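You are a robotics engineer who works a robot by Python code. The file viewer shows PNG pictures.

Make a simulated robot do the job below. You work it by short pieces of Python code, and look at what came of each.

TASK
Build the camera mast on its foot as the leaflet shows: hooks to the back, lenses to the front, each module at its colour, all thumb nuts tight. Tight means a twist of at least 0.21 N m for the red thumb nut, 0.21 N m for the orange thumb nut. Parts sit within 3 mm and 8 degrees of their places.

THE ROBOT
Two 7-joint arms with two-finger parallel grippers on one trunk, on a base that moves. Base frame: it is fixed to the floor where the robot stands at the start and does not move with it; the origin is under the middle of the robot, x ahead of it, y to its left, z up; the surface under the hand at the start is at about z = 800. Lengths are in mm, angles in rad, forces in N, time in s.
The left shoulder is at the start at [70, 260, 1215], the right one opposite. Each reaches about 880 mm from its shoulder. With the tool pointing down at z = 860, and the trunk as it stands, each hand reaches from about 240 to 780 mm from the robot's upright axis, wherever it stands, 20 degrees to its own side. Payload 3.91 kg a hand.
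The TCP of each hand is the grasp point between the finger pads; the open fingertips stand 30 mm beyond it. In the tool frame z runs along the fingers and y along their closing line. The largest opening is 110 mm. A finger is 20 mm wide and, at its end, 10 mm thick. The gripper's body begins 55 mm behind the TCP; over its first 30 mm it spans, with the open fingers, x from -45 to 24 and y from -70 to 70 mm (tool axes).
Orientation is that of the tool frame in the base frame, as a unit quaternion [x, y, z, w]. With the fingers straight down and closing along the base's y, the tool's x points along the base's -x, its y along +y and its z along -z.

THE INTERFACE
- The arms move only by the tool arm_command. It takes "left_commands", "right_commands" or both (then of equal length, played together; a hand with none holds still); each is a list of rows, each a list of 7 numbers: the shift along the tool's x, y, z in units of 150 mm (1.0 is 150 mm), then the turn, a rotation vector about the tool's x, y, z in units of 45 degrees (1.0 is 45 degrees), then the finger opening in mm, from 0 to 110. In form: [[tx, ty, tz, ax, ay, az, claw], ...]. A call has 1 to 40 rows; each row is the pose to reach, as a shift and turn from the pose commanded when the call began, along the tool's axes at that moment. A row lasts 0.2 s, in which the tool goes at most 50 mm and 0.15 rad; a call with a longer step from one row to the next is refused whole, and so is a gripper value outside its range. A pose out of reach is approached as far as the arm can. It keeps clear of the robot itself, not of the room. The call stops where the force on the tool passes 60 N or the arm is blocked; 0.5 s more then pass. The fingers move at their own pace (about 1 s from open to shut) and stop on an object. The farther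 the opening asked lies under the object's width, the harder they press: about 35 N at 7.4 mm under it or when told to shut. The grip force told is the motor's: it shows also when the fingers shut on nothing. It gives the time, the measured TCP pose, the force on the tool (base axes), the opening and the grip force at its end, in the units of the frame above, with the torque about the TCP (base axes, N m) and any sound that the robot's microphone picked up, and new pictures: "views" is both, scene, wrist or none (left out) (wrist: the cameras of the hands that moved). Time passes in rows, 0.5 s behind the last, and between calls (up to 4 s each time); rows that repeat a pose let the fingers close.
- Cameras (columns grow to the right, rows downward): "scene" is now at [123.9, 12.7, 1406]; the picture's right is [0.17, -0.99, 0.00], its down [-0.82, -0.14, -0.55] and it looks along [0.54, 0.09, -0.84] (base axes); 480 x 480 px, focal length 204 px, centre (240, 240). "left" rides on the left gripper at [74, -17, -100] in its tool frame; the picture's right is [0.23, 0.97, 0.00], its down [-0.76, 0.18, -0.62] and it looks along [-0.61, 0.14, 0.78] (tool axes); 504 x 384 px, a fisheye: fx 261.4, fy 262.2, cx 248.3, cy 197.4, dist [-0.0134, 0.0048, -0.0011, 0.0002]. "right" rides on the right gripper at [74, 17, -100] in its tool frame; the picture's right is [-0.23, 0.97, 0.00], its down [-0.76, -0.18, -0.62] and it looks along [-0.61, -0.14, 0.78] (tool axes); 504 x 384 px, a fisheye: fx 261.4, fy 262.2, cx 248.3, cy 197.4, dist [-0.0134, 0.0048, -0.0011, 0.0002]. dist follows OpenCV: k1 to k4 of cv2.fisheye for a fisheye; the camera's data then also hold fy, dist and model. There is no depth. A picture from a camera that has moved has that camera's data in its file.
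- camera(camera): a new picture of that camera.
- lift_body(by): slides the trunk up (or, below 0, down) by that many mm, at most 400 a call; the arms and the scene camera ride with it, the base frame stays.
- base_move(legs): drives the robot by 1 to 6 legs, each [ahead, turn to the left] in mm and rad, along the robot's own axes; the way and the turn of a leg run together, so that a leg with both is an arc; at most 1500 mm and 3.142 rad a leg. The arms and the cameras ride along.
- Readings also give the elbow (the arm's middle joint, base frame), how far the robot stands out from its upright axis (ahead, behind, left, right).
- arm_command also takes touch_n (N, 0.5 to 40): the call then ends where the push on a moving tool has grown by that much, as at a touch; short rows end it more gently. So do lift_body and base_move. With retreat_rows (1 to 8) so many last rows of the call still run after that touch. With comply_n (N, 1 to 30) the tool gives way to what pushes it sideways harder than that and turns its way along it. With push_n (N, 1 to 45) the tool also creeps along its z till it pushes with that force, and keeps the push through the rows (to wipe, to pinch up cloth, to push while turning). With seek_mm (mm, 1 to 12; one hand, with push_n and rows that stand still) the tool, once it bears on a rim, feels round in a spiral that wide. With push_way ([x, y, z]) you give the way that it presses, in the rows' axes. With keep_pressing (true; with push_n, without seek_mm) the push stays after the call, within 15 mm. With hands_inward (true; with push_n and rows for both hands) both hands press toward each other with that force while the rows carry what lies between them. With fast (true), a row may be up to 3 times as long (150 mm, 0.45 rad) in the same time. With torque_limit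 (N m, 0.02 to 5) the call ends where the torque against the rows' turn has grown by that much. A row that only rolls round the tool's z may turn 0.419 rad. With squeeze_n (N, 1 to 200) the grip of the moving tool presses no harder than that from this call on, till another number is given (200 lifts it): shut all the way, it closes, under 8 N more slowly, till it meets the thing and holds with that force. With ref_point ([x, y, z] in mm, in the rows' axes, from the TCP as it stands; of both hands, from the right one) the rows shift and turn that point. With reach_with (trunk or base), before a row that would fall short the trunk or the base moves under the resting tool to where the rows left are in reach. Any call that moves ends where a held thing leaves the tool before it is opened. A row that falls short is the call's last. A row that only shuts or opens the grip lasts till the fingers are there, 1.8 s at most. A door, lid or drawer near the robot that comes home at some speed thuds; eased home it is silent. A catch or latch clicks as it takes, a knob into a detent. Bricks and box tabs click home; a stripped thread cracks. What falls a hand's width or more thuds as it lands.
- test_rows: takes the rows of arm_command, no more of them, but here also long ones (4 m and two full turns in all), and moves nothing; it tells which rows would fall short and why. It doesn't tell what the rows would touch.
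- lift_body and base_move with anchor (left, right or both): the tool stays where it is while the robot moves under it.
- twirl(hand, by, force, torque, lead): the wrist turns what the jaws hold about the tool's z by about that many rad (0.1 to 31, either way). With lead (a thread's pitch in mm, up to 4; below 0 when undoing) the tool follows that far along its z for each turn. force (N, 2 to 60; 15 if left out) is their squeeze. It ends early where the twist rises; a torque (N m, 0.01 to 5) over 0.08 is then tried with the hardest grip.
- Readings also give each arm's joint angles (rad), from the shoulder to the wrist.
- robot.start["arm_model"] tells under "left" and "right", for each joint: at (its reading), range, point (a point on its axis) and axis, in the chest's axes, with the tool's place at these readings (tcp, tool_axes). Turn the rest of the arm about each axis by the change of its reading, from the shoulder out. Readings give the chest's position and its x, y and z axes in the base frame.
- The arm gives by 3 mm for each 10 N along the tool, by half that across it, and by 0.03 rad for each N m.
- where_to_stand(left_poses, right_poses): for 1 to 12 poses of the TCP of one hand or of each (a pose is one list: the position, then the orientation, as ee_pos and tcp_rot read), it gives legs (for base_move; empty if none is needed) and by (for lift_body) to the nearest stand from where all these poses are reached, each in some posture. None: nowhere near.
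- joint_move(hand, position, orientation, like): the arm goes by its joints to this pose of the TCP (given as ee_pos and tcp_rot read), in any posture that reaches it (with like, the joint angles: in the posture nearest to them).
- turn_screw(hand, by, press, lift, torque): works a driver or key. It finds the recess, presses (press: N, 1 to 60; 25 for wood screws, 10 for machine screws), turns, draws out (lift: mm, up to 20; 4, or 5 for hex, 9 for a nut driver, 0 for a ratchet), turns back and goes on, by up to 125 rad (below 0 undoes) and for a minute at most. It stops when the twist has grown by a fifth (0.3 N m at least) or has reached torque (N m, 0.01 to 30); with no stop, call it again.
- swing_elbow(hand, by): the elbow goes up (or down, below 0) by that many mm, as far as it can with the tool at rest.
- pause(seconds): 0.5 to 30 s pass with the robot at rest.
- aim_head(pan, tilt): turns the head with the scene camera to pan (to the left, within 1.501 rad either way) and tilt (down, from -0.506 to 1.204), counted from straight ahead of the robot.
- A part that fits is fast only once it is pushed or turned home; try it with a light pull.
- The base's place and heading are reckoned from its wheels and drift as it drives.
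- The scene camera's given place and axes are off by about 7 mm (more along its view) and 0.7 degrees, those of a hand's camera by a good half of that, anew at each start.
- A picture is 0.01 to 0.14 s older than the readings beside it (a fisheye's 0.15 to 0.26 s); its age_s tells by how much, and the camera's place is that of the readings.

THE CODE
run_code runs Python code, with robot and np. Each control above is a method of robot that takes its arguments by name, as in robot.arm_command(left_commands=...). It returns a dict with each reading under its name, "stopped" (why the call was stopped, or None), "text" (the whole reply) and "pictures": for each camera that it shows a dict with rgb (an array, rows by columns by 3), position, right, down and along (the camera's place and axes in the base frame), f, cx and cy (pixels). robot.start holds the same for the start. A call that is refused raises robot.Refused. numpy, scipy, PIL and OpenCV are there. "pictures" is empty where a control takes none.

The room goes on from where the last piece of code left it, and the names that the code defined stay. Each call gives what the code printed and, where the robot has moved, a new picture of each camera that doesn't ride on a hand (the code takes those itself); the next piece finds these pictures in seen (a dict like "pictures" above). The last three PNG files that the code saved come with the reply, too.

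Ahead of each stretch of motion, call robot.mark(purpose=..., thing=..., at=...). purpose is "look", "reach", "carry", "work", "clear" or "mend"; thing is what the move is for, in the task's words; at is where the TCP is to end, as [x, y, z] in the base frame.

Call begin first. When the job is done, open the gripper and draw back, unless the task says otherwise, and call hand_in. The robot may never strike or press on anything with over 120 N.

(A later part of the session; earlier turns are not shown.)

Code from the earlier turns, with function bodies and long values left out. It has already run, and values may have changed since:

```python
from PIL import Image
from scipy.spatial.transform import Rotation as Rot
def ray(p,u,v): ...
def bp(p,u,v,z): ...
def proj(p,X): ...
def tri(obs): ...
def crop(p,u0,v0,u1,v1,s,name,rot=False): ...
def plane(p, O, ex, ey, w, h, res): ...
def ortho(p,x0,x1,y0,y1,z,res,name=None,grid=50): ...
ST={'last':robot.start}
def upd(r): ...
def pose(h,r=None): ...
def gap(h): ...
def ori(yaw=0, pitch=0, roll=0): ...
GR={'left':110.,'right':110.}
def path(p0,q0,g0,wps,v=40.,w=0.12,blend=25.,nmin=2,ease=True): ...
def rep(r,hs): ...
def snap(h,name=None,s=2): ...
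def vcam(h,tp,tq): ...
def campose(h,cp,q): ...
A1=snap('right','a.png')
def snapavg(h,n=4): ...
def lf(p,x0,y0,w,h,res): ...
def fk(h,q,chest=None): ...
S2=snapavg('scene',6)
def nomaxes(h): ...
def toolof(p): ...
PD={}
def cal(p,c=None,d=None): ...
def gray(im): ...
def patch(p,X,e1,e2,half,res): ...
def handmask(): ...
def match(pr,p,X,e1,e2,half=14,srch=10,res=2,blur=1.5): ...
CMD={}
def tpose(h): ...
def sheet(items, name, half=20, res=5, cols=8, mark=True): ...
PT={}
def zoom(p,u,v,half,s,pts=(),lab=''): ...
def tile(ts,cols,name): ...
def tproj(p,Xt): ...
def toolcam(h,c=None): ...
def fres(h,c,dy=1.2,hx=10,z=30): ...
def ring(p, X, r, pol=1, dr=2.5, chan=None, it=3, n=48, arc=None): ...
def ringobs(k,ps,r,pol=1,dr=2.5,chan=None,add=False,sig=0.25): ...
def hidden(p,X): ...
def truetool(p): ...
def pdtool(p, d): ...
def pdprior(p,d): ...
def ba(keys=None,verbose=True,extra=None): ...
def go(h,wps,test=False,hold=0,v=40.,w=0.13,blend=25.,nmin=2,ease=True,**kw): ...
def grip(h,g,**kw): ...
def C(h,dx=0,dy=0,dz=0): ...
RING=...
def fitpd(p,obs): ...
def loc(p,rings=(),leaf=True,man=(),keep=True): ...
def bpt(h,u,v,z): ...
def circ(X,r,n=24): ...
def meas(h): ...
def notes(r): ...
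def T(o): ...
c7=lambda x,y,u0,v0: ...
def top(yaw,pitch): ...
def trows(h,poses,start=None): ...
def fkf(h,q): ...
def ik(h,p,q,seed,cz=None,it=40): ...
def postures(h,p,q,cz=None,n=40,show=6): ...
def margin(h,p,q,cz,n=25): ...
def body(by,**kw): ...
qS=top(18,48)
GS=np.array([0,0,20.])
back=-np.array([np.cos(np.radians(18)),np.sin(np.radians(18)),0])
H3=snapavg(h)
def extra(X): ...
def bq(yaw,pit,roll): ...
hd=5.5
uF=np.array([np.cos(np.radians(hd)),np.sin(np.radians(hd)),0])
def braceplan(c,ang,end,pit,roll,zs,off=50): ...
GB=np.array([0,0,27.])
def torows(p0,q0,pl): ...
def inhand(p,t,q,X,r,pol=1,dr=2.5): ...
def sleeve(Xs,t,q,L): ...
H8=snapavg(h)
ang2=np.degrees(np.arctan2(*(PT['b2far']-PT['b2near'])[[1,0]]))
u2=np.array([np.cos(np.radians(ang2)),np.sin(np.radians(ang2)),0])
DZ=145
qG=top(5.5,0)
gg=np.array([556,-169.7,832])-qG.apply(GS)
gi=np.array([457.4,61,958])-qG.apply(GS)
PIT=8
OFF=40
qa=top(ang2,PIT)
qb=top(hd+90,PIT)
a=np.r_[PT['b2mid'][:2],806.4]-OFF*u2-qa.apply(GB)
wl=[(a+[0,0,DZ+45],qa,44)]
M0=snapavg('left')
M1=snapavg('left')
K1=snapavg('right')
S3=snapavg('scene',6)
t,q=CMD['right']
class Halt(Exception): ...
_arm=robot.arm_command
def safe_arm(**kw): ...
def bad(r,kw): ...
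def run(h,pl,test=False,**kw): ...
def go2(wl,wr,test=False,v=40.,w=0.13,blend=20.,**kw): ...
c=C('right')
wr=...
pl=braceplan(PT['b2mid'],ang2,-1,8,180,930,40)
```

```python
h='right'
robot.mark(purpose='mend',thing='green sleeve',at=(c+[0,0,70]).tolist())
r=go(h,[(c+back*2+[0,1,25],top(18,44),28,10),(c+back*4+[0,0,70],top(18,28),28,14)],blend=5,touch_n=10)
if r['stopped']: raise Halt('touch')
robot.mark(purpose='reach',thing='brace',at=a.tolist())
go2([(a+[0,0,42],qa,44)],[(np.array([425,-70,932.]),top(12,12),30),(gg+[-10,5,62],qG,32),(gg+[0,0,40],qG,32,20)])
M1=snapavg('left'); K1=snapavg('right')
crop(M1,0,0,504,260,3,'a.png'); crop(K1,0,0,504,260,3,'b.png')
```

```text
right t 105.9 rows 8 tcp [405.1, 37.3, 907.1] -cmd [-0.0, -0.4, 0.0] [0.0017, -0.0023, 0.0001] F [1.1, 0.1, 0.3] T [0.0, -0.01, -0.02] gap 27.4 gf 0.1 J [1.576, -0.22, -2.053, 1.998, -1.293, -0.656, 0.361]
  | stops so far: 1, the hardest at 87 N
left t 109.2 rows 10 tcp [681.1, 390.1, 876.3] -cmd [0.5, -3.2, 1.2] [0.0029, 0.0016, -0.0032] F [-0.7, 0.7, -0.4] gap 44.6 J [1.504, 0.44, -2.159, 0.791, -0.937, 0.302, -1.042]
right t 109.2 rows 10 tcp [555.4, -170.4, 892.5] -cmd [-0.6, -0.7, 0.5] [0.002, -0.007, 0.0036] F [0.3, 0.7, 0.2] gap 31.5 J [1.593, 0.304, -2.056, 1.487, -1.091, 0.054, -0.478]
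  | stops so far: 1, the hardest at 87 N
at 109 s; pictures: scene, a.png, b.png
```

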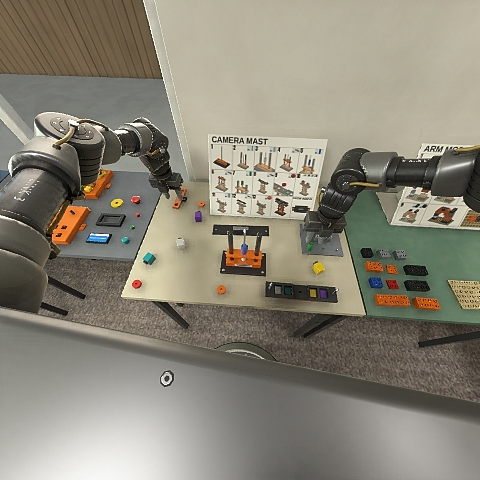

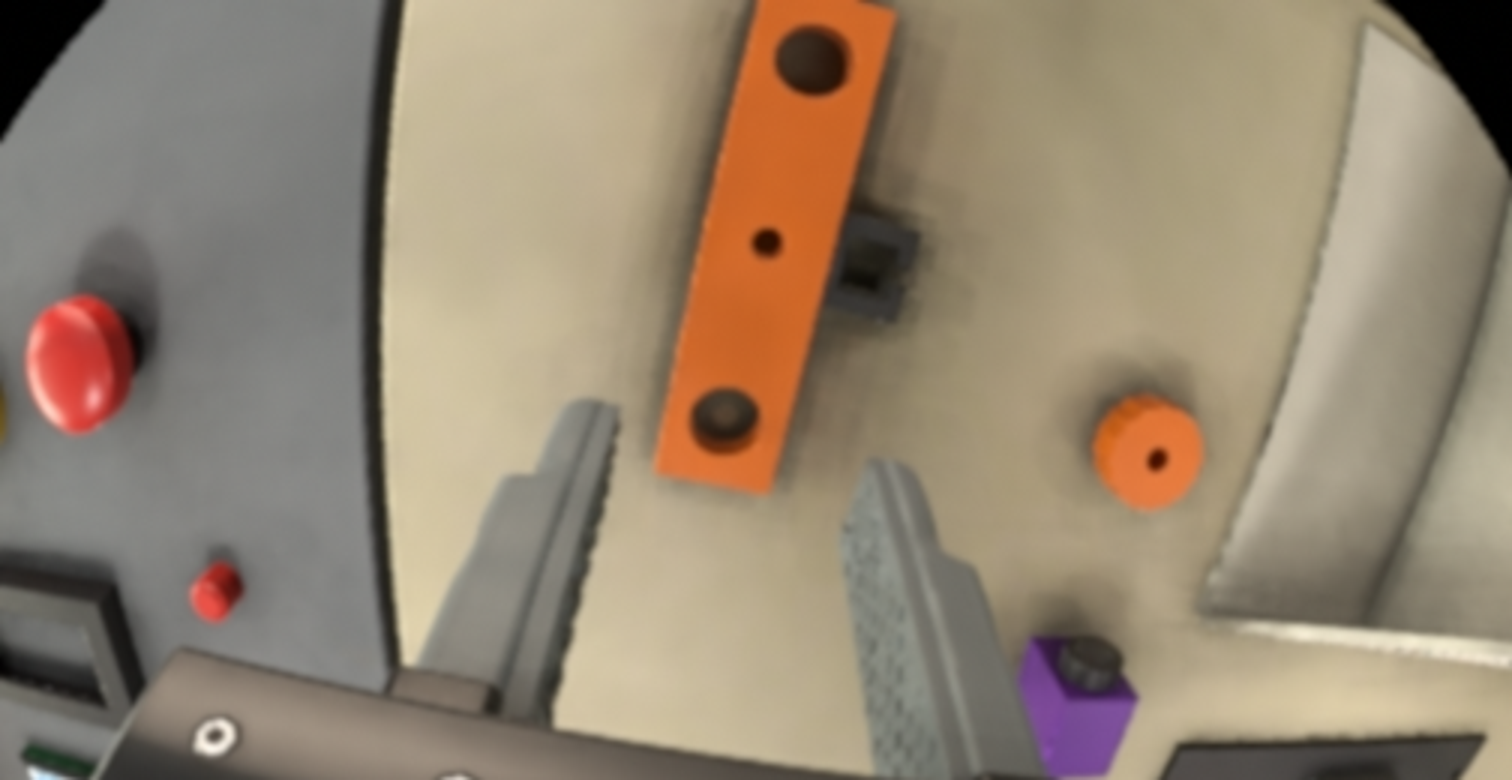

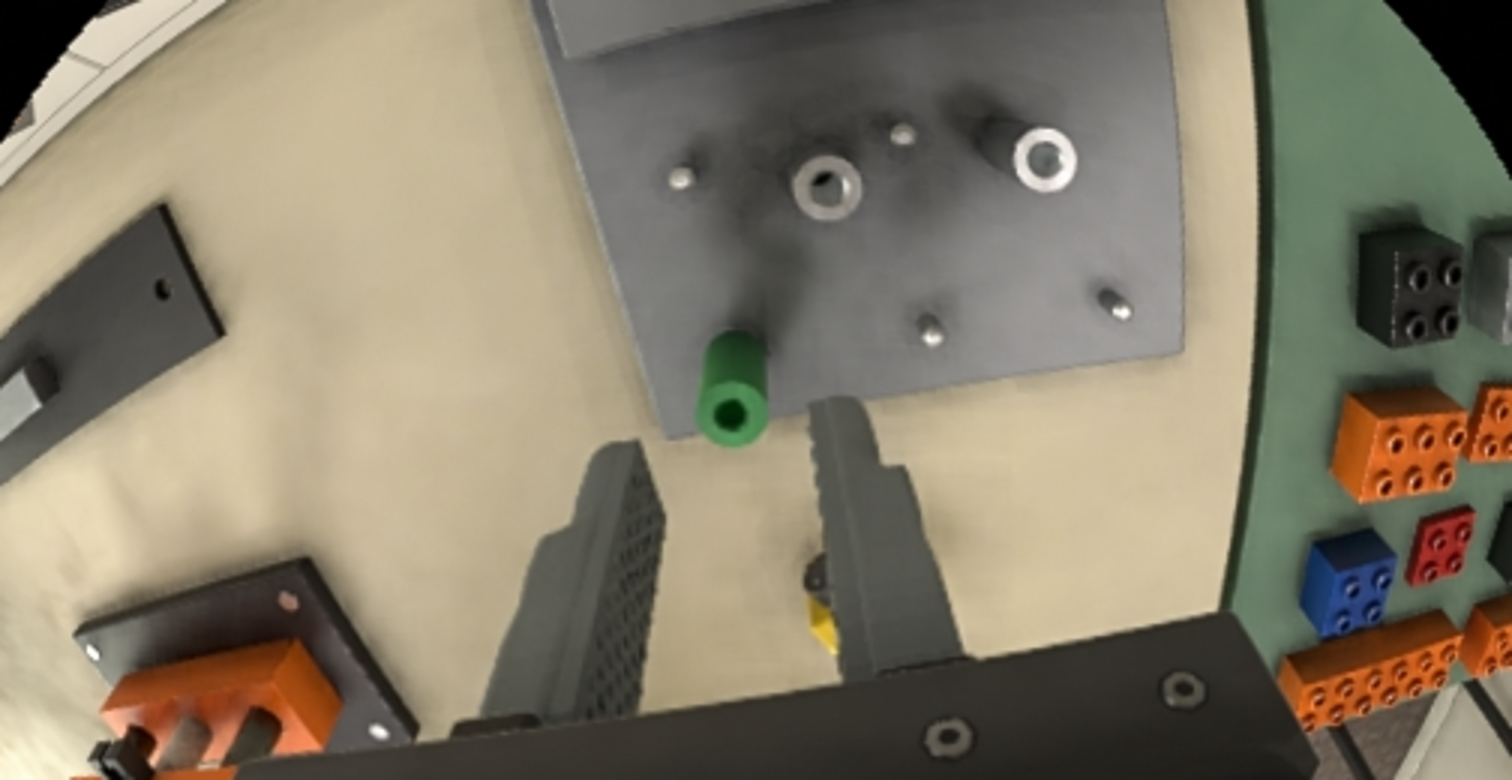

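```python
RING.update(b2mid=(3.3,1,2.5),b2near=(8.2,1,3),b2far=(8.2,1,3),covR=(3.2,1,2),covL=(3.2,1,2))
loc(K1,['sp1','sp2','green','scrBR','scrBL','scrFR'],leaf=False,man=[('sp1',275.5,62),('sp2',348,52.7),('green',243,137),('scrBL',30.3,217),('scrFR',126,243.5)])
loc(M0,['b2near','b2mid','scrBL','scrBR'],leaf=True)
loc(M1,['b2near','b2mid','b2far'],leaf=False,man=[('b2near',241.3,140),('b2mid',255,80.3),('b2far',270.5,19.7)])
ringobs('or2',[M0,M1,H3,A1,H8],2.8,dr=2.3)
ba(extra=extra,verbose=['or2','b2near','b2mid','b2far','rodtop','green','sp1','sp2'])
t,q=truetool(M1); bias=t-CMD['left'][0]; print(bias,np.round((q*CMD['left'][1].inv()).as_rotvec(),4).tolist())
ang2=np.degrees(np.arctan2(*(PT['b2far']-PT['b2near'])[[1,0]])); u2=np.array([np.cos(np.radians(ang2)),np.sin(np.radians(ang2)),0]); print(ang2)
print(trows('left',braceplan(PT['b2mid'],ang2,-1,8,180,930,40)))
```

```text
loc 41 11 med 0.16 {'sp1': 0.8, 'sp2': 0.1, 'green': 0.6, 'scrBL': 0.2, 'scrFR': 0.1, 'scrBR': 0.1} true [ 554.5 -170.6  891.6] true-read [ 0.3 -0.7 -0.5] true-cmd [-1.5 -0.9 -0.4] [0.0027, -0.0077, 0.0027]
loc 36 4 med 0.16 {'b2near': 0.2, 'b2mid': 0.2, 'scrBL': 0.0, 'scrBR': 0.1} true [ 611.7  375.1 1019.1] true-read [ 0.3 -0.7 -0.6] true-cmd [-68.9 -18.2 144. ] [0.0023, 0.0291, -0.0279]
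loc 40 6 med 0.38 {'b2near': 0.5, 'b2mid': 0.8, 'b2far': 0.2} true [680.7 392.1 876.2] true-read [ 0.3  2.4 -0.8] true-cmd [ 0.1 -1.2  1. ] [0.0033, 0.0006, -0.0003]
   or2 36 [704.4 286.4 814.1] 2.68 0.09
   or2 40 [704.5 286.  814.1] 2.86 0.04
   or2 21 [705.2 287.4 814.1] 2.97 0.05
   or2 3 [704.7 287.6 814.1] 2.9 0.09
   or2 34 [705.3 287.4 814.1] 3.1 0.06
right [3.27, 2.79, -4.67] [-0.0071, -0.0032, -0.0049] sd [0.22, 0.2, 0.29] [0.001, 0.0013, 0.0013]
left [2.16, 0.07, 4.78] [-0.0011, -0.0014, -0.0] sd [0.3, 0.28, 0.32] [0.0018, 0.0018, 0.0017]
scene [-3.44, -0.31, -0.61] [0.0038, 0.0003, -0.0036] sd [2.85, 2.96, 1.58] [0.0042, 0.0039, 0.0024]
 pic 0 left 27 med 0.24 [0.32, -0.13, 0.63] [-0.0005, 0.0032, 0.0005]
 pic 1 right 16 med 0.14 [0.02, -0.2, -0.12] [-0.001, -0.0011, 0.0016]
 pic 3 right 47 med 0.14 [1.24, 0.48, -0.4] [0.001, 0.0042, 0.0017]
 pic 4 right 37 med 0.19 [0.97, -0.19, -0.35] [0.0018, 0.0038, 0.0031]
 pic 6 scene 16 med 0.27 [-0.03, -0.0, -0.01] [0.0, 0.0, -0.0]
 pic 7 right 29 med 0.1 [0.09, 1.42, 0.67] [-0.007, -0.0002, -0.0068]
 pic 8 right 42 med 0.12 [-1.37, -0.33, -0.07] [-0.001, -0.0014, -0.0259]
 pic 10 right 26 med 0.11 [0.4, 0.25, -0.25] [-0.0001, -0.0004, 0.0034]
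 pic 11 right 29 med 0.11 [0.07, -0.13, -0.16] [-0.0009, -0.0004, 0.0026]
 pic 12 right 18 med 0.09 [-1.02, -0.01, 0.03] [0.0012, 0.0005, 0.0032]
 pic 13 right 12 med 0.17 [0.38, -0.05, -4.03] [0.003, -0.0004, 0.0025]
 pic 15 right 10 med 0.1 [-1.31, 0.2, 1.28] [-0.0003, -0.0043, 0.0019]
 pic 16 right 30 med 0.14 [-0.11, 0.95, -1.21] [0.0012, -0.0008, 0.003]
 pic 17 right 12 med 0.09 [-0.38, -0.47, -1.21] [0.0016, 0.0011, 0.0015]
 pic 18 right 8 med 0.11 [-0.02, 0.37, -0.79] [0.0006, -0.0009, 0.0016]
 pic 19 right 15 med 0.06 [-0.41, 0.28, -0.14] [0.0009, 0.0006, 0.0019]
 pic 20 right 5 med 0.09 [-0.4, 0.39, 1.03] [-0.0008, -0.0013, 0.0002]
 pic 21 right 37 med 0.09 [-0.01, 0.73, 2.26] [-0.0015, 0.0011, 0.0003]
 pic 22 right 33 med 0.08 [-0.94, 0.24, 0.71] [-0.0003, -0.0005, 0.0012]
 pic 24 left 9 med 0.06 [-1.08, 0.01, 0.46] [-0.0016, -0.0033, -0.0004]
 pic 25 right 21 med 0.09 [0.79, -0.7, -0.18] [0.0014, -0.0013, 0.0007]
 pic 26 left 7 med 0.08 [-0.26, 0.42, 0.47] [0.001, 0.001, 0.0016]
 pic 27 left 6 med 0.1 [0.54, -0.46, 0.06] [-0.0018, 0.001, -0.0001]
 pic 29 left 9 med 0.09 [-1.15, -0.22, -1.07] [0.0014, -0.0039, -0.0015]
 pic 30 left 7 med 0.18 [-0.06, -1.28, 0.17] [0.0041, 0.0005, 0.0033]
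 pic 33 right 14 med 0.1 [0.65, -0.59, -0.49] [0.0003, 0.0005, 0.0021]
 pic 34 right 32 med 0.1 [-0.57, 0.77, 0.22] [-0.0014, -0.001, 0.0047]
 pic 36 left 5 med 0.06 [0.22, 1.09, 0.43] [-0.0014, 0.0012, 0.0006]
 pic 40 left 4 med 0.09 [-0.15, -1.77, 0.64] [0.0015, -0.0001, -0.0011]
 pic 41 right 6 med 0.22 [0.25, 0.89, 0.32] [0.0011, -0.0006, -0.0002]
green [ 555.8 -169.8  841.6] sd [0.2 0.3 0.4] [(1, 0.1), (3, 0.3), (7, 0.2), (8, 0.1), (6, 0.1), (12, 0.1), (13, 0.3), (17, 0.2), (19, 0.1), (21, 0.3), (22, 0.1), (25, 0.2), (33, 0.1), (34, 0.2), (41, 0.3)]
sp1 [ 602.  -195.7  833.6] sd [0.3 0.3 0.4] [(3, 0.0), (4, 0.2), (7, 0.3), (8, 0.2), (11, 0.2), (12, 0.1), (16, 0.2), (19, 0.0), (20, 0.3), (21, 0.2), (22, 0.1), (25, 0.7), (33, 0.1), (34, 0.3), (41, 0.4)]
sp2 [ 606.4 -242.4  833.6] sd [0.3 0.3 0.4] [(3, 0.2), (4, 0.1), (7, 0.1), (8, 0.2), (10, 0.1), (11, 0.1), (12, 0.0), (19, 0.2), (20, 0.1), (21, 0.2), (22, 0.1), (25, 0.2), (33, 0.1), (34, 0.1), (41, 0.3)]
rodtop [ 457.4   60.8 1009.7] sd [0.3 0.3 0.5] [(13, 0.1), (15, 0.1), (17, 0.1), (21, 0.1)]
b2near [682.4 393.  809.9] sd [0.4 0.4 0.5] [(1, 0.3), (6, 0.1), (21, 0.2), (12, 0.1), (3, 0.1), (0, 0.1), (34, 0.1), (36, 0.2), (40, 0.2)]
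b2mid [724.4 394.  809.7] sd [0.4 0.5 0.6] [(3, 0.7), (6, 0.4), (21, 0.3), (12, 0.2), (36, 0.1), (40, 0.1)]
b2far [766.5 394.8 809.8] sd [0.5 0.5 0.6] [(1, 2.4), (6, 0.2), (21, 0.1), (3, 0.2), (0, 0.1), (40, 0.1)]
or2 [704.1 286.4 815.3] sd [0.4 0.4 0.6] [(36, 0.0), (40, 0.0), (21, 0.0), (3, 0.2), (34, 0.0)]
[-0.2 -1.8  1.1] [0.0029, 0.0015, -0.0018]
1.2277104902327072
every row is in reach
at 109 s; pictures: scene
```

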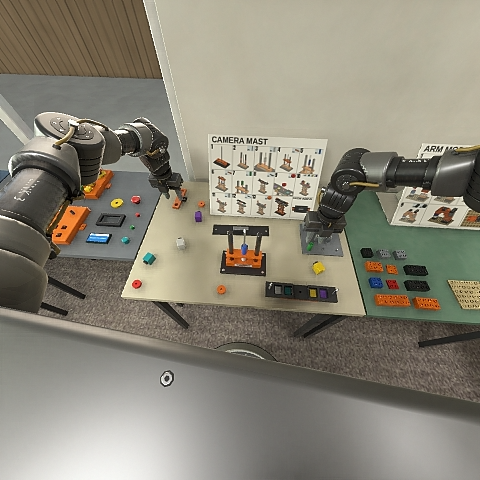

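```python
qa=top(ang2,PIT)
a=np.r_[PT['b2mid'][:2],806.6]-OFF*u2-qa.apply(GB)-bias
tK,qK=truetool(K1); qG2=Rot.from_rotvec([-0.002,0.006,0])*qG
g2=np.r_[PT['green'][:2],832]-qG.apply(GS)-(tK-CMD['right'][0])
print(a,g2)
robot.mark(purpose='reach',thing='brace',at=a.tolist())
go2([(a+[0,0,12],qa,42),(a,qa,40,10)],[(g2+[0,0,20],qG2,30),(g2,qG2,28,10)],v=20,blend=5)
M2=snapavg('left'); K2=snapavg('right')
t,q=loc(M2,['b2near','b2mid','b2far','or2'],leaf=False); print('corner',t+q.apply([-10,0,30]),q.inv().apply(PT['b2near']-t),q.inv().apply(PT['b2far']-t))
t,q=loc(K2,['sp1','sp2','green','scrBR','scrBL'],leaf=False); print(q.inv().apply(PT['green']-t))
crop(M2,0,0,504,260,3,'a.png'); crop(K2,0,0,504,260,3,'b.png')
```

```text
[680.9 394.8 832.2] [ 557.3 -168.7  852.2]
left t 110.5 rows 5 tcp [681.4, 392.0, 833.1] -cmd [0.5, -2.8, 0.9] [0.0018, 0.0058, 0.0001] F [0.4, 0.5, 0.0] gap 40.7 J [1.403, 0.375, -2.192, 0.628, -0.871, 0.363, -1.07]
right t 110.5 rows 5 tcp [557.6, -169.2, 853.2] -cmd [0.3, -0.4, 1.0] [0.0017, -0.0016, 0.004] F [0.2, 0.2, 0.5] gap 28.4 J [1.517, 0.272, -2.079, 1.393, -1.049, 0.042, -0.527]
  | stops so far: 1, the hardest at 87 N
loc 42 4 med 0.33 {'b2near': 0.1, 'b2mid': 0.5, 'b2far': 0.6, 'or2': 0.1} true [681.5 392.8 835.2] true-read [1.5 0.6 1.1] true-cmd [ 0.6 -2.1  3. ] [0.0011, 0.0051, -0.0009]
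corner [675.6 392.7 804.1] [-2.5 -0.2 25.2] [80.9 -0.2 36.6]
loc 43 5 med 0.18 {'sp1': 1.1, 'sp2': 0.2, 'green': 0.1, 'scrBR': 0.2, 'scrBL': 0.1} true [ 556.2 -169.4  853.6] true-read [-1.2  0.1  0.4] true-cmd [-1.1 -0.7  1.4] [0.0046, -0.0008, 0.0014]
[-0.3  0.4 11.9]
at 111 s; pictures: scene, a.png, b.png
```

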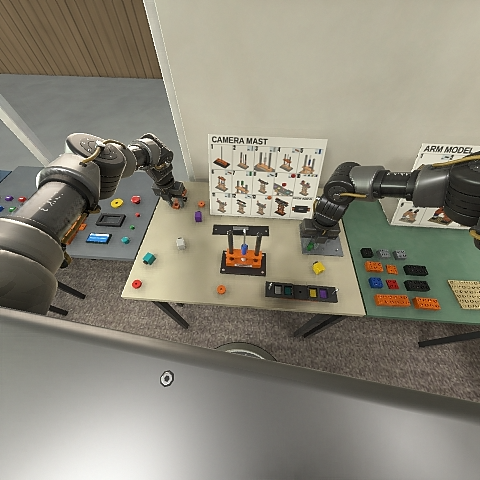

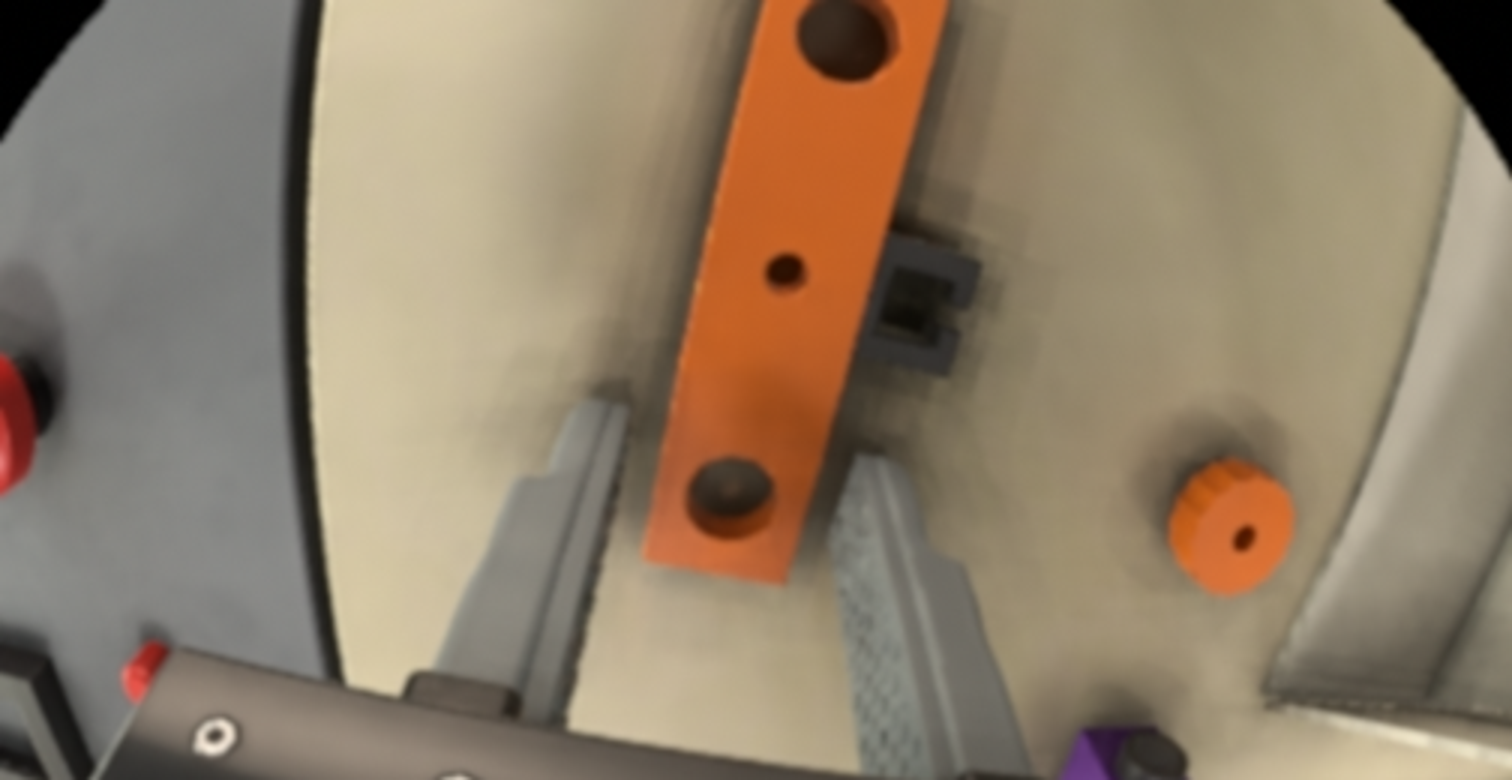

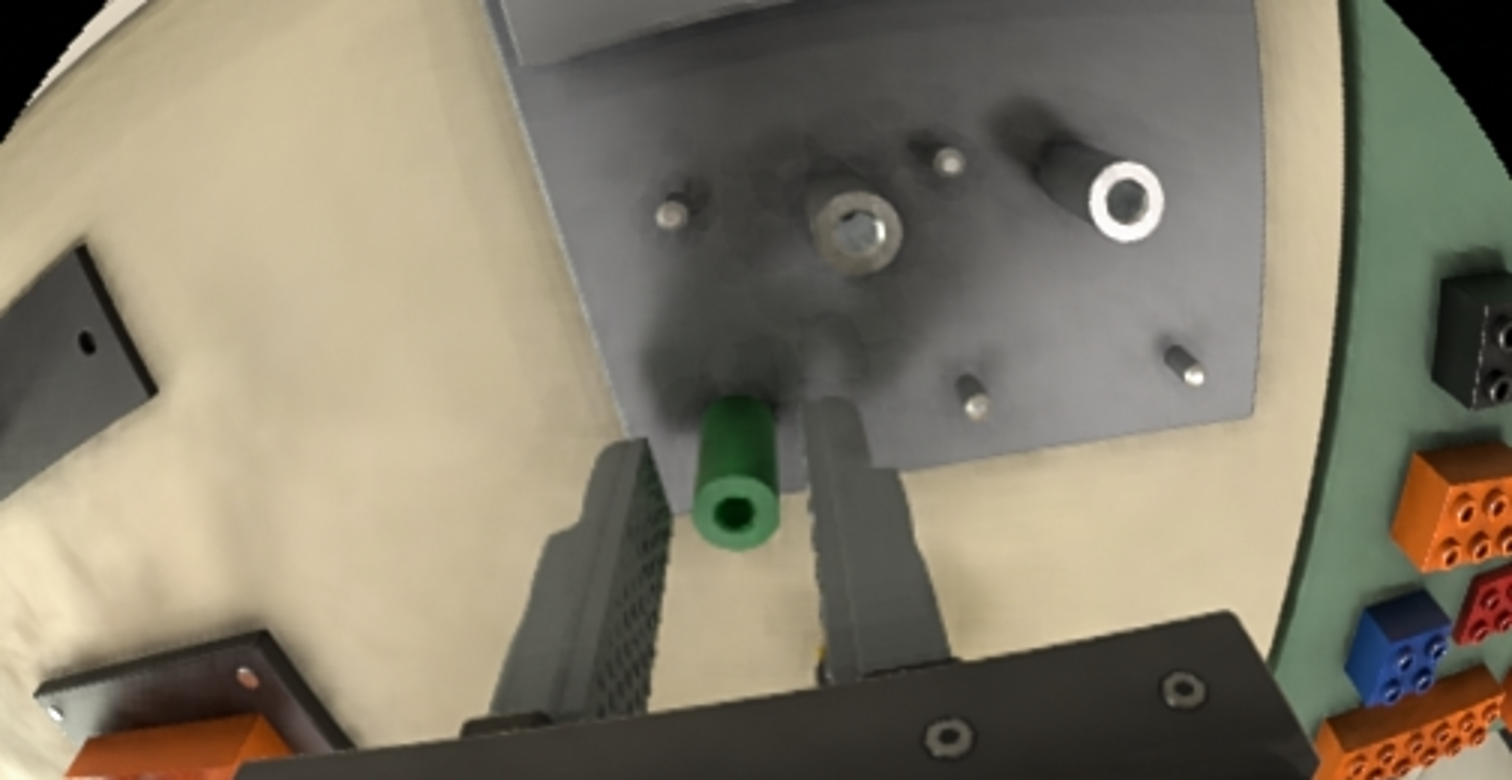

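```python
def run2(pl,pr,**kw):
    pls={'left':pl,'right':pr}; rows={k+'_commands':torows(*CMD[k],pls[k]) for k in pls}
    r=upd(safe_arm(**rows,**kw))
    for k in pls:
        p1,q1=meas(k); GR[k]=pls[k][-1][2]; CMD[k]=(p1,q1) if r['stopped'] else (pls[k][-1][0].copy(),pls[k][-1][1])
        print(k,'t',r['t'],'tcp',np.round(p1,1).tolist(),'-cmd',np.round(p1-CMD[k][0],1).tolist(),'F',r[k+'_contact_force'],'gap',r[k+'_finger_gap'],r[k+'_finger_force'])
    notes(r); bad(r,kw); return r
pL=C('left',0,0,-2); pR=C('right',0,0,-1)
run2([(pL,qa,36),(pL,qa,32),(pL,qa,0)],[(pR,qG2,24),(pR,qG2,20),(pR,qG2,0)])
M3=snapavg('left'); K3=snapavg('right'); PD[M3['id']]=PD[M2['id']].copy()
t,q=loc(M3,['b2near','b2mid','b2far','or2'],leaf=False,keep=False)
BR={k:inhand(M3,t,q,PT['b2'+k],r) for k,r in(('far',8.2),('mid',3.3),('near',8.2))}; print(BR)
BR={k:v[0] for k,v in BR.items()}; BR['up']=q.inv().apply([0,0,1]); print(np.linalg.norm(BR['far']-BR['near']))
t,q=loc(K3,['sp2','green','scrBR','scrBL'],leaf=False,keep=False)
Xs,rs,e=ring(K3,PT['green'],3.5,1,1.8); SL=sleeve(Xs,t,q,34.2); print(rs,e,SL)
crop(M3,100,0,400,260,3,'a.png'); tile([zoom(K3,245,160,50,8,proj(cal(K3),np.vstack([circ(Xs,rs),circ(Xs,8),circ(t+q.apply(SL['bot']),8)])))],1,'b.png')
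```

```text
left t 111.5 tcp [681.2, 393.0, 831.5] -cmd [0.3, -1.8, 1.3] F [-0.4, -0.6, 0.2] gap 26.9 35.2
right t 111.5 tcp [558.1, -169.2, 853.1] -cmd [0.8, -0.5, 1.8] F [0.2, -0.5, 1.0] gap 14.9 34.6
  | stops so far: 1, the hardest at 87 N
loc 44 4 med 0.31 {'b2near': 0.6, 'b2mid': 0.3, 'b2far': 0.3, 'or2': 0.2} true [681.9 392.9 832.6] true-read [ 1.5 -1.  -0.3] true-cmd [ 1.  -2.   2.4] [0.003, 0.0011, -0.0085]
{'far': (array([80.5, -0.7, 34.2]), np.float64(7.91), 0.09), 'mid': (array([39.1, -0.6, 28.6]), np.float64(3.04), 0.07), 'near': (array([-2.9, -0.2, 22.5]), np.float64(8.31), 0.07)}
84.2831111562977
loc 45 4 med 0.25 {'sp2': 0.4, 'green': 0.5, 'scrBR': 0.1, 'scrBL': 0.1} true [ 556.6 -169.3  851.7] true-read [-1.2  0.1 -1.3] true-cmd [-0.7 -0.6  0.4] [0.0038, -0.0005, 0.0015]
3.693561553530091 0.08627151344851036 {'top': array([-1. ,  0.3, 10. ]), 'up': array([-0.,  0., -1.]), 'bot': array([-0.8,  0.3, 44.2])}
at 112 s; pictures: scene, a.png, b.png
```

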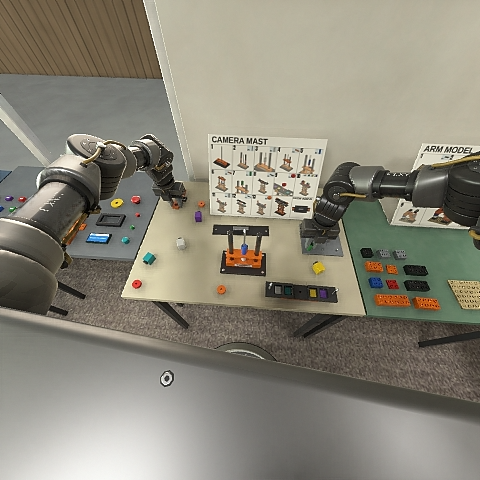

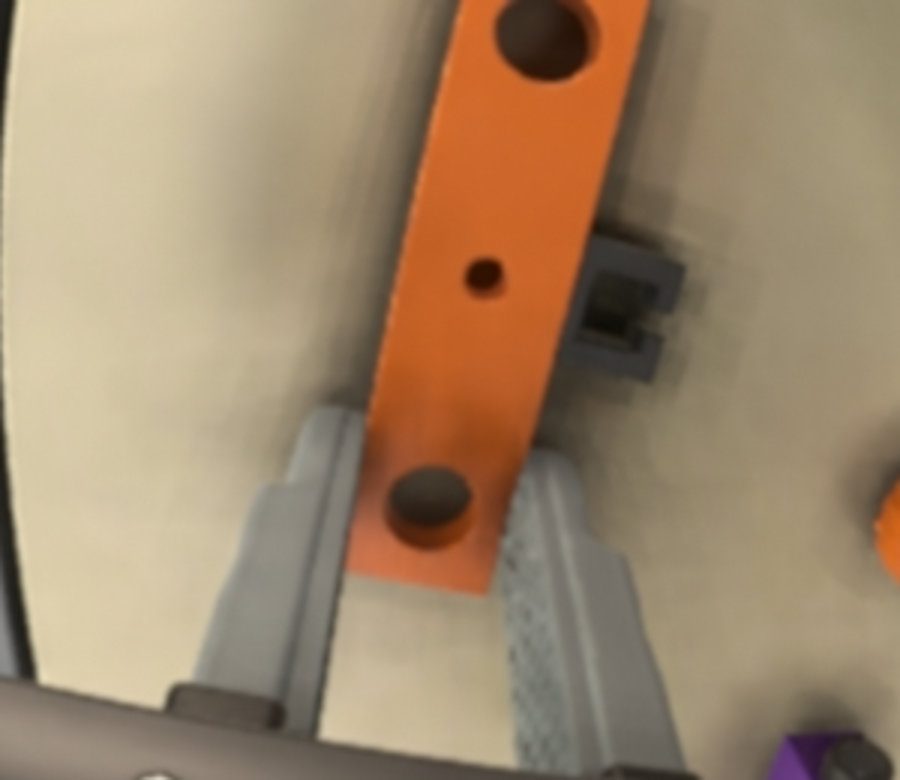

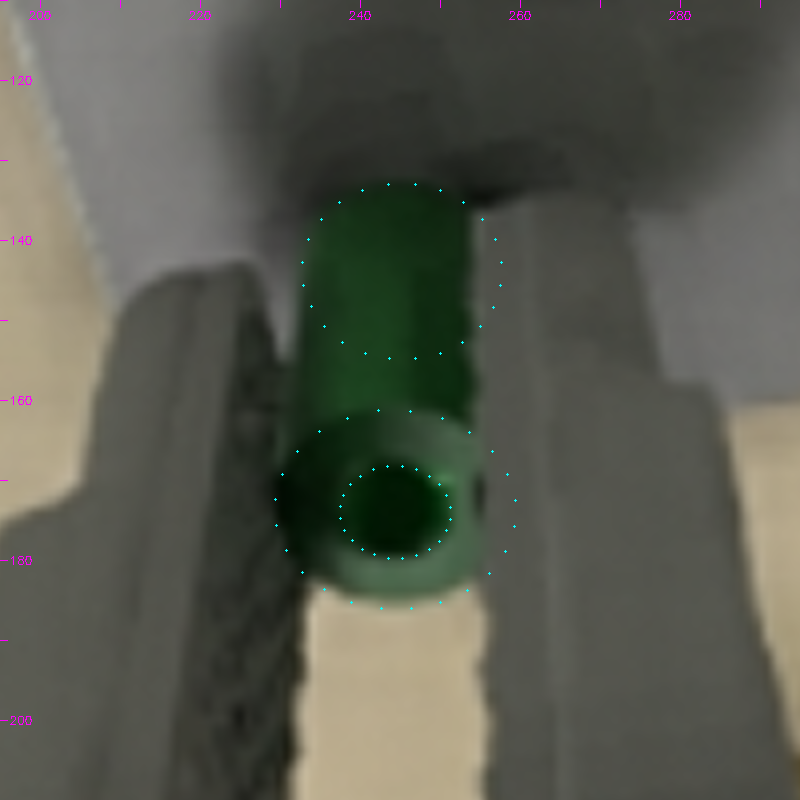

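```python
h='left'
for k in('b2near','b2mid','b2far'): RING.pop(k,None)
hv=np.r_[PT['rodtop'][:2],1009.7+10+8]-qb.apply(BR['mid']); print(hv)
wp=[(C(h,-3,0,35),qa,0,20),((630,370,940),top(12,PIT)),((545,250,1058),top(48,PIT)),(hv+uF*42+[0,60,6],top(85,PIT)),(hv+uF*30,qb,0,25)]
robot.mark(purpose='carry',thing='brace',at=(hv-[0,0,94]).tolist())
go(h,wp,blend=20)
M4=snapavg(h); crop(M4,0,0,504,260,3,'a.png')
```

```text
[ 462.    18.4 1050.6]
left t 115.9 rows 19 tcp [493.8, 18.5, 1051.1] -cmd [1.9, -2.7, 0.6] [0.001, 0.0032, 0.0022] F [0.0, 0.0, 0.5] T [0.0, 0.01, -0.01] gap 26.9 gf 34.4 J [1.988, -0.106, -2.049, 1.588, -1.19, 0.436, 1.738]
  | stops so far: 1, the hardest at 87 N
at 116 s; pictures: scene, a.png
```

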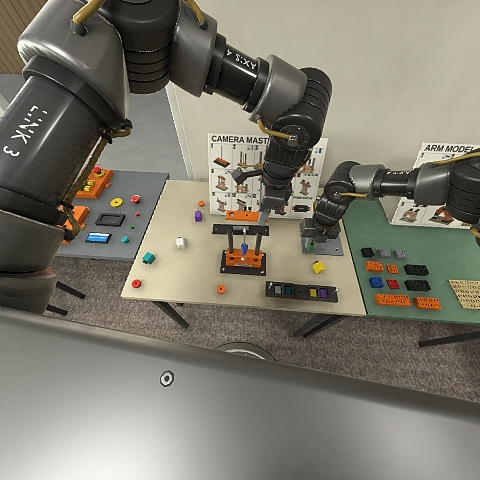

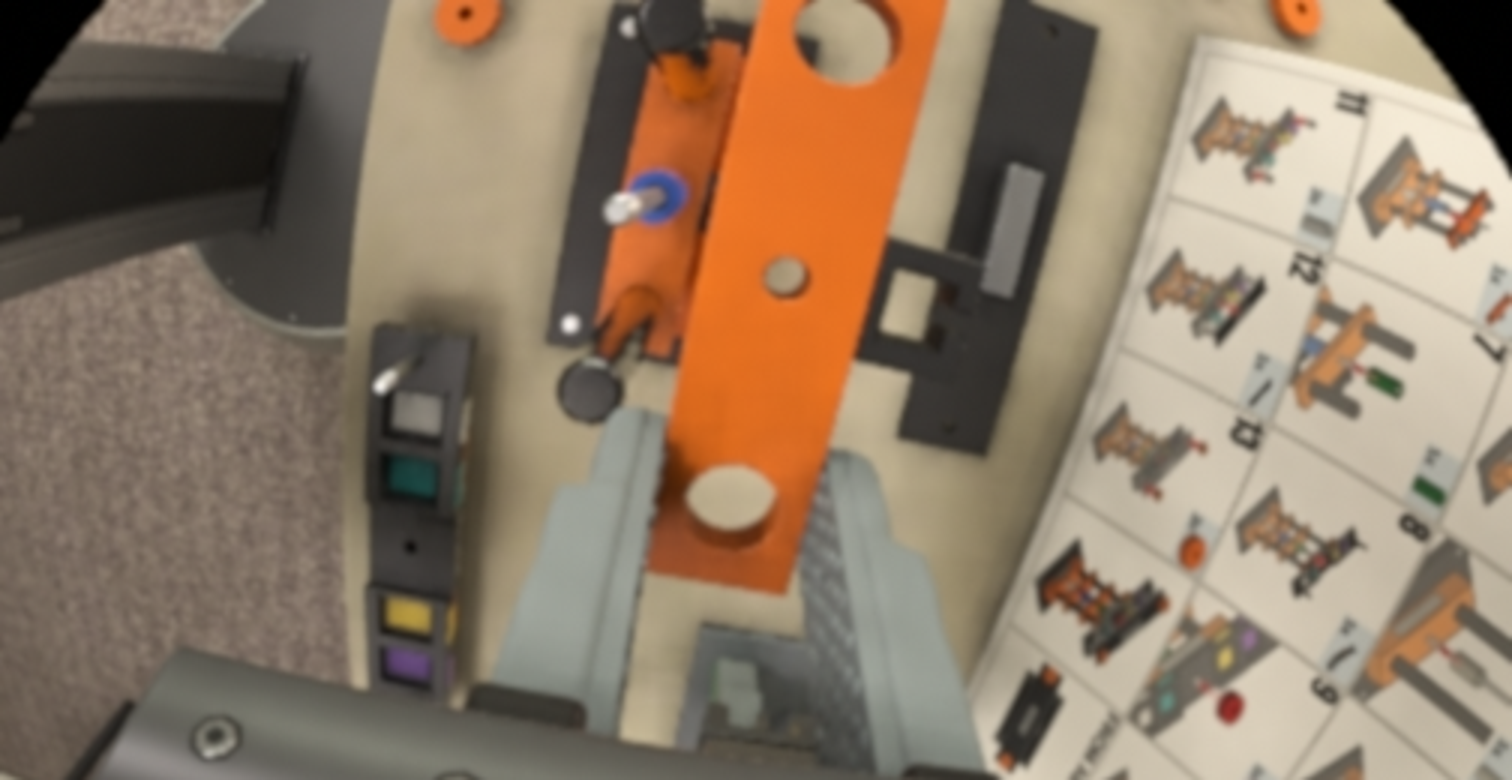

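```python
t,q=loc(M4,['or1','or2','scrFR'],leaf=True)
RB=[1,0,-1]
def inhand2(p,t,q,X,r,pol,chan,dr=2):
    Y,rr,e=ring(p,X,r,pol,dr,chan=chan); return q.inv().apply(Y-t),round(rr,2),round(e,2)
print({k:inhand2(M4,t,q,t+q.apply(BR[k]),r,1,[1,0,0]) for k,r in(('far',8.2),('mid',3.3),('near',8.2))},BR)
print('rod',proj(cal(M4),PT['rodtop']),ring(M4,PT['tR'],7.8,1,1.5,arc=(150,330)),PT['tR'])
ts=[zoom(M4,205,70,15,12,proj(cal(M4),circ(PT['rodtop'],2,12))),zoom(M4,196,130,15,12,proj(cal(M4),circ(PT['tR'],7.8,16))),zoom(M4,224,10,15,12,proj(cal(M4),circ(PT['tL'],7.8,16)))]
for k,r in(('far',8.3),('mid',3.4),('near',8.3)):
    X=t+q.apply(BR[k]); u=np.round(proj(cal(M4),X)).astype(int); ts.append(zoom(M4,*u,20,9,np.vstack([proj(cal(M4),circ(X,r,20)),proj(cal(M4),circ(X-[0,0,10],r,8))])))
tile(ts,3,'a.png')
for k,n in(('far','tL'),('mid','rodtop'),('near','tR')): print(k,t+q.apply(BR[k])-PT[n])
print(np.round(q.apply(BR['up']),4).tolist())
```

```text
loc 46 22 med 0.21 {'or1': 0.1, 'or2': 0.2, 'scrFR': 0.2} true [ 493.6   18.1 1052.1] true-read [ 0.4  0.1 -0.4] true-cmd [ 1.7 -3.2  1.6] [0.0013, 0.0011, 0.0018]
{'far': (array([81. , -0.5, 34.3]), np.float64(8.47), 0.1), 'mid': (array([39.1, -0.2, 28.6]), np.float64(3.86), 0.09), 'near': (array([-2.1, -0.3, 22.6]), np.float64(8.83), 0.18)} {'far': array([80.5, -0.7, 34.2]), 'mid': array([39.1, -0.6, 28.6]), 'near': array([-2.9, -0.2, 22.5]), 'up': array([ 0.1, -0. , -1. ])}
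rod [204.2  70.7] (array([460.5,  18.6, 988. ]), np.float64(7.547256478145146), 0.05794979941132894) [461.5  19.2 988. ]
far [31.2 -0.7 41.6]
mid [31.5 -0.3 19.6]
near [31.8 -0.9 41.4]
[-0.0018, -0.0027, 1.0]
at 116 s; pictures: a.png
```

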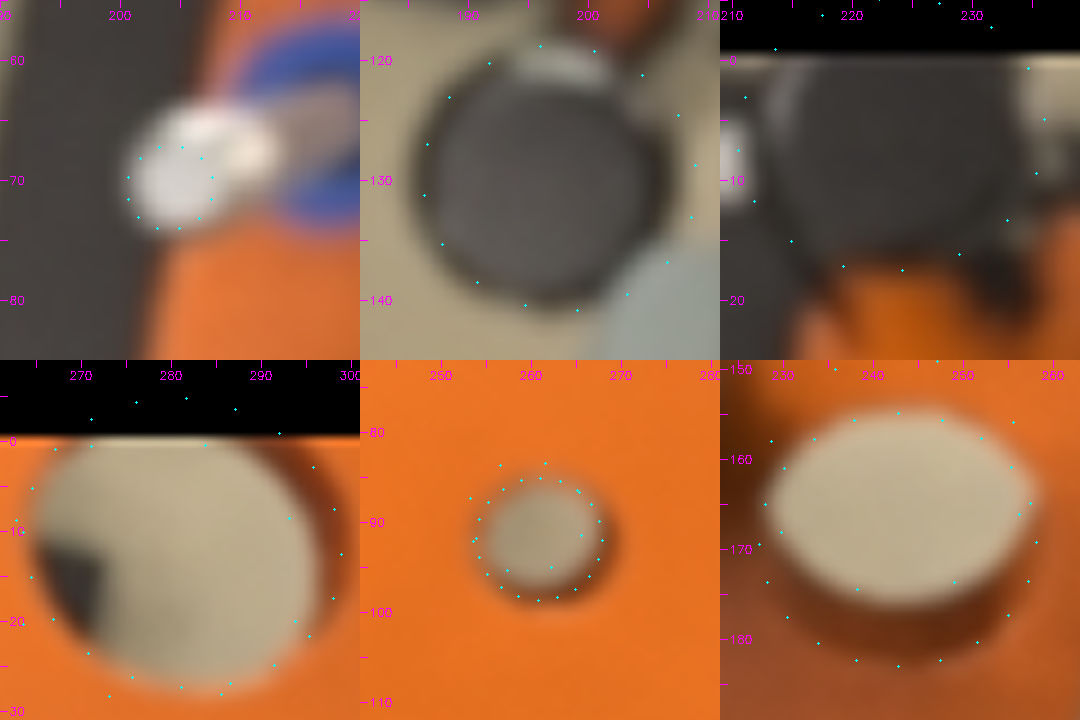

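```python
BR.update(far=np.array([80.8,-.5,34.3]),mid=np.array([39.1,-.3,28.6]),near=np.array([-2.5,-.2,22.6])); PT['tR']=np.array([460.9,18.8,988.])
d=PT['rodtop']+[0.2,0,0]-(t+q.apply(BR['mid'])); print(d)
go(h,[(C(h,d[0],d[1],-5.5),None)],v=15,nmin=3)
M5=snapavg(h); t,q=loc(M5,['or1','or2','scrBR','scrBL'],leaf=True)
for k,n in(('far','tL'),('mid','rodtop'),('near','tR')): print(k,t+q.apply(BR[k])-PT[n])
crop(M5,100,0,400,260,3,'a.png')
```

```text
[-31.5   0.2 -19.6]
left t 117.2 rows 5 tcp [462.3, 19.0, 1045.1] -cmd [1.9, -2.5, 0.1] [0.0016, 0.0024, 0.0007] F [-0.8, 0.6, -0.3] T [-0.04, 0.0, 0.0] gap 26.9 gf 34.9 J [1.977, -0.086, -2.002, 1.716, -1.196, 0.38, 1.847]
  | stops so far: 1, the hardest at 87 N
loc 47 22 med 0.21 {'or1': 0.2, 'or2': 0.1, 'scrBL': 0.4} true [ 464.    19.  1045.5] true-read [ 2.4  0.5 -1.2] true-cmd [ 3.6 -2.5  0.5] [0.0014, -0.0012, 0.0007]
far [ 1.9  0.5 34.9]
mid [ 2.2  0.7 13. ]
near [ 2.8  0.9 34.8]
at 117 s; pictures: scene, a.png
```

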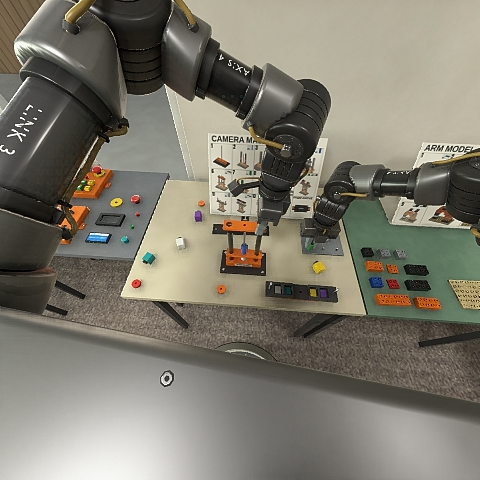

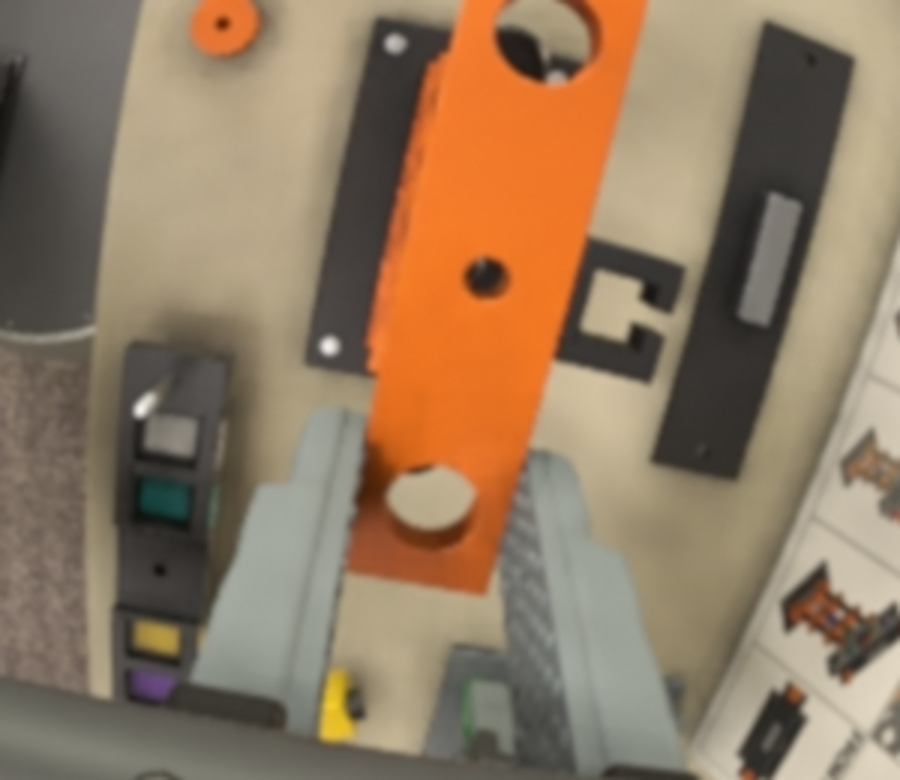

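```python
RING.update(scrFL=(4,-1,3))
t,q=loc(M5,['or1','or2','scrFL','scrFR'],leaf=True)
for k,n in(('far','tL'),('mid','rodtop'),('near','tR')): print(k,t+q.apply(BR[k])-PT[n])
ts=[zoom(M5,262,88,15,12,proj(cal(M5),circ(PT['rodtop'],2,12))),zoom(M5,240,155,15,12,proj(cal(M5),circ(PT['tR'],7.8,24))),zoom(M5,275,14,15,12,proj(cal(M5),circ(PT['tL'],7.8,24)))]
tile(ts,3,'a.png')
```

```text
loc 47 23 med 0.17 {'or1': 0.1, 'or2': 0.2, 'scrFL': 0.1, 'scrFR': 0.3} true [ 464.    19.  1045.5] true-read [ 2.4  0.5 -1.2] true-cmd [ 3.6 -2.5  0.4] [0.0016, -0.0014, 0.0007]
far [ 1.9  0.5 34.9]
mid [ 2.2  0.7 12.9]
near [ 2.8  0.9 34.7]
at 117 s; pictures: a.png
```

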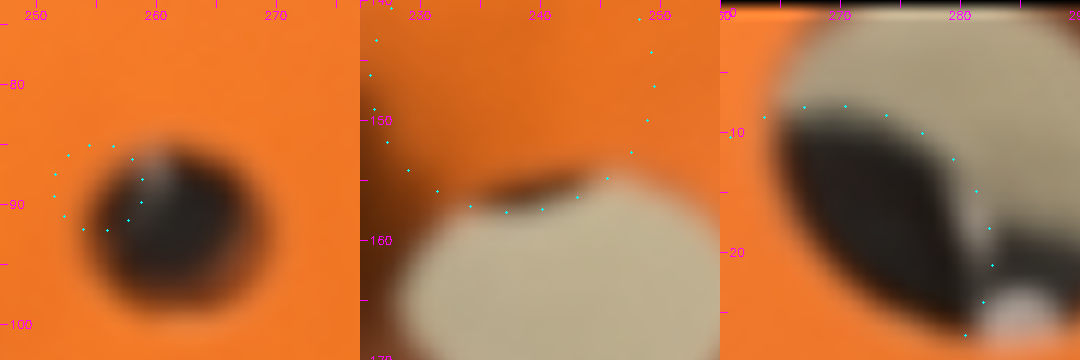

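```python
z0=CMD[h][0][2]
r=go(h,[(C(h,-2.1,-0.6,-1),None,0,2),(C(h,-2.1,-0.6,-40),None,0,4),(C(h,-2,-0.5,-80),None,0,10),(C(h,-2,-0.5,-91),None,0,3)],blend=1,ease=False,touch_n=4)
print('sank',z0-CMD[h][0][2])
M6=snapavg(h); crop(M6,0,0,504,260,3,'a.png')
```

```text
left t 118.5 rows 19 tcp [459.3, 19.0, 1041.2] -cmd [1.0, -1.9, 0.0] [0.0025, 0.0032, 0.0012] F [0.1, 0.2, 0.5] T [0.0, 0.04, -0.04] gap 26.9 gf 34.4 J [1.969, -0.087, -2.0, 1.724, -1.197, 0.37, 1.857]
  | stops so far: 1, the hardest at 87 N
  | stopped in row 4 (left hand): the force on the tool changed by as much as was asked; the commanded pose now lies on the row's line, as far along as the tool got
sank 3.8739295021944145
at 119 s; pictures: scene, a.png
```

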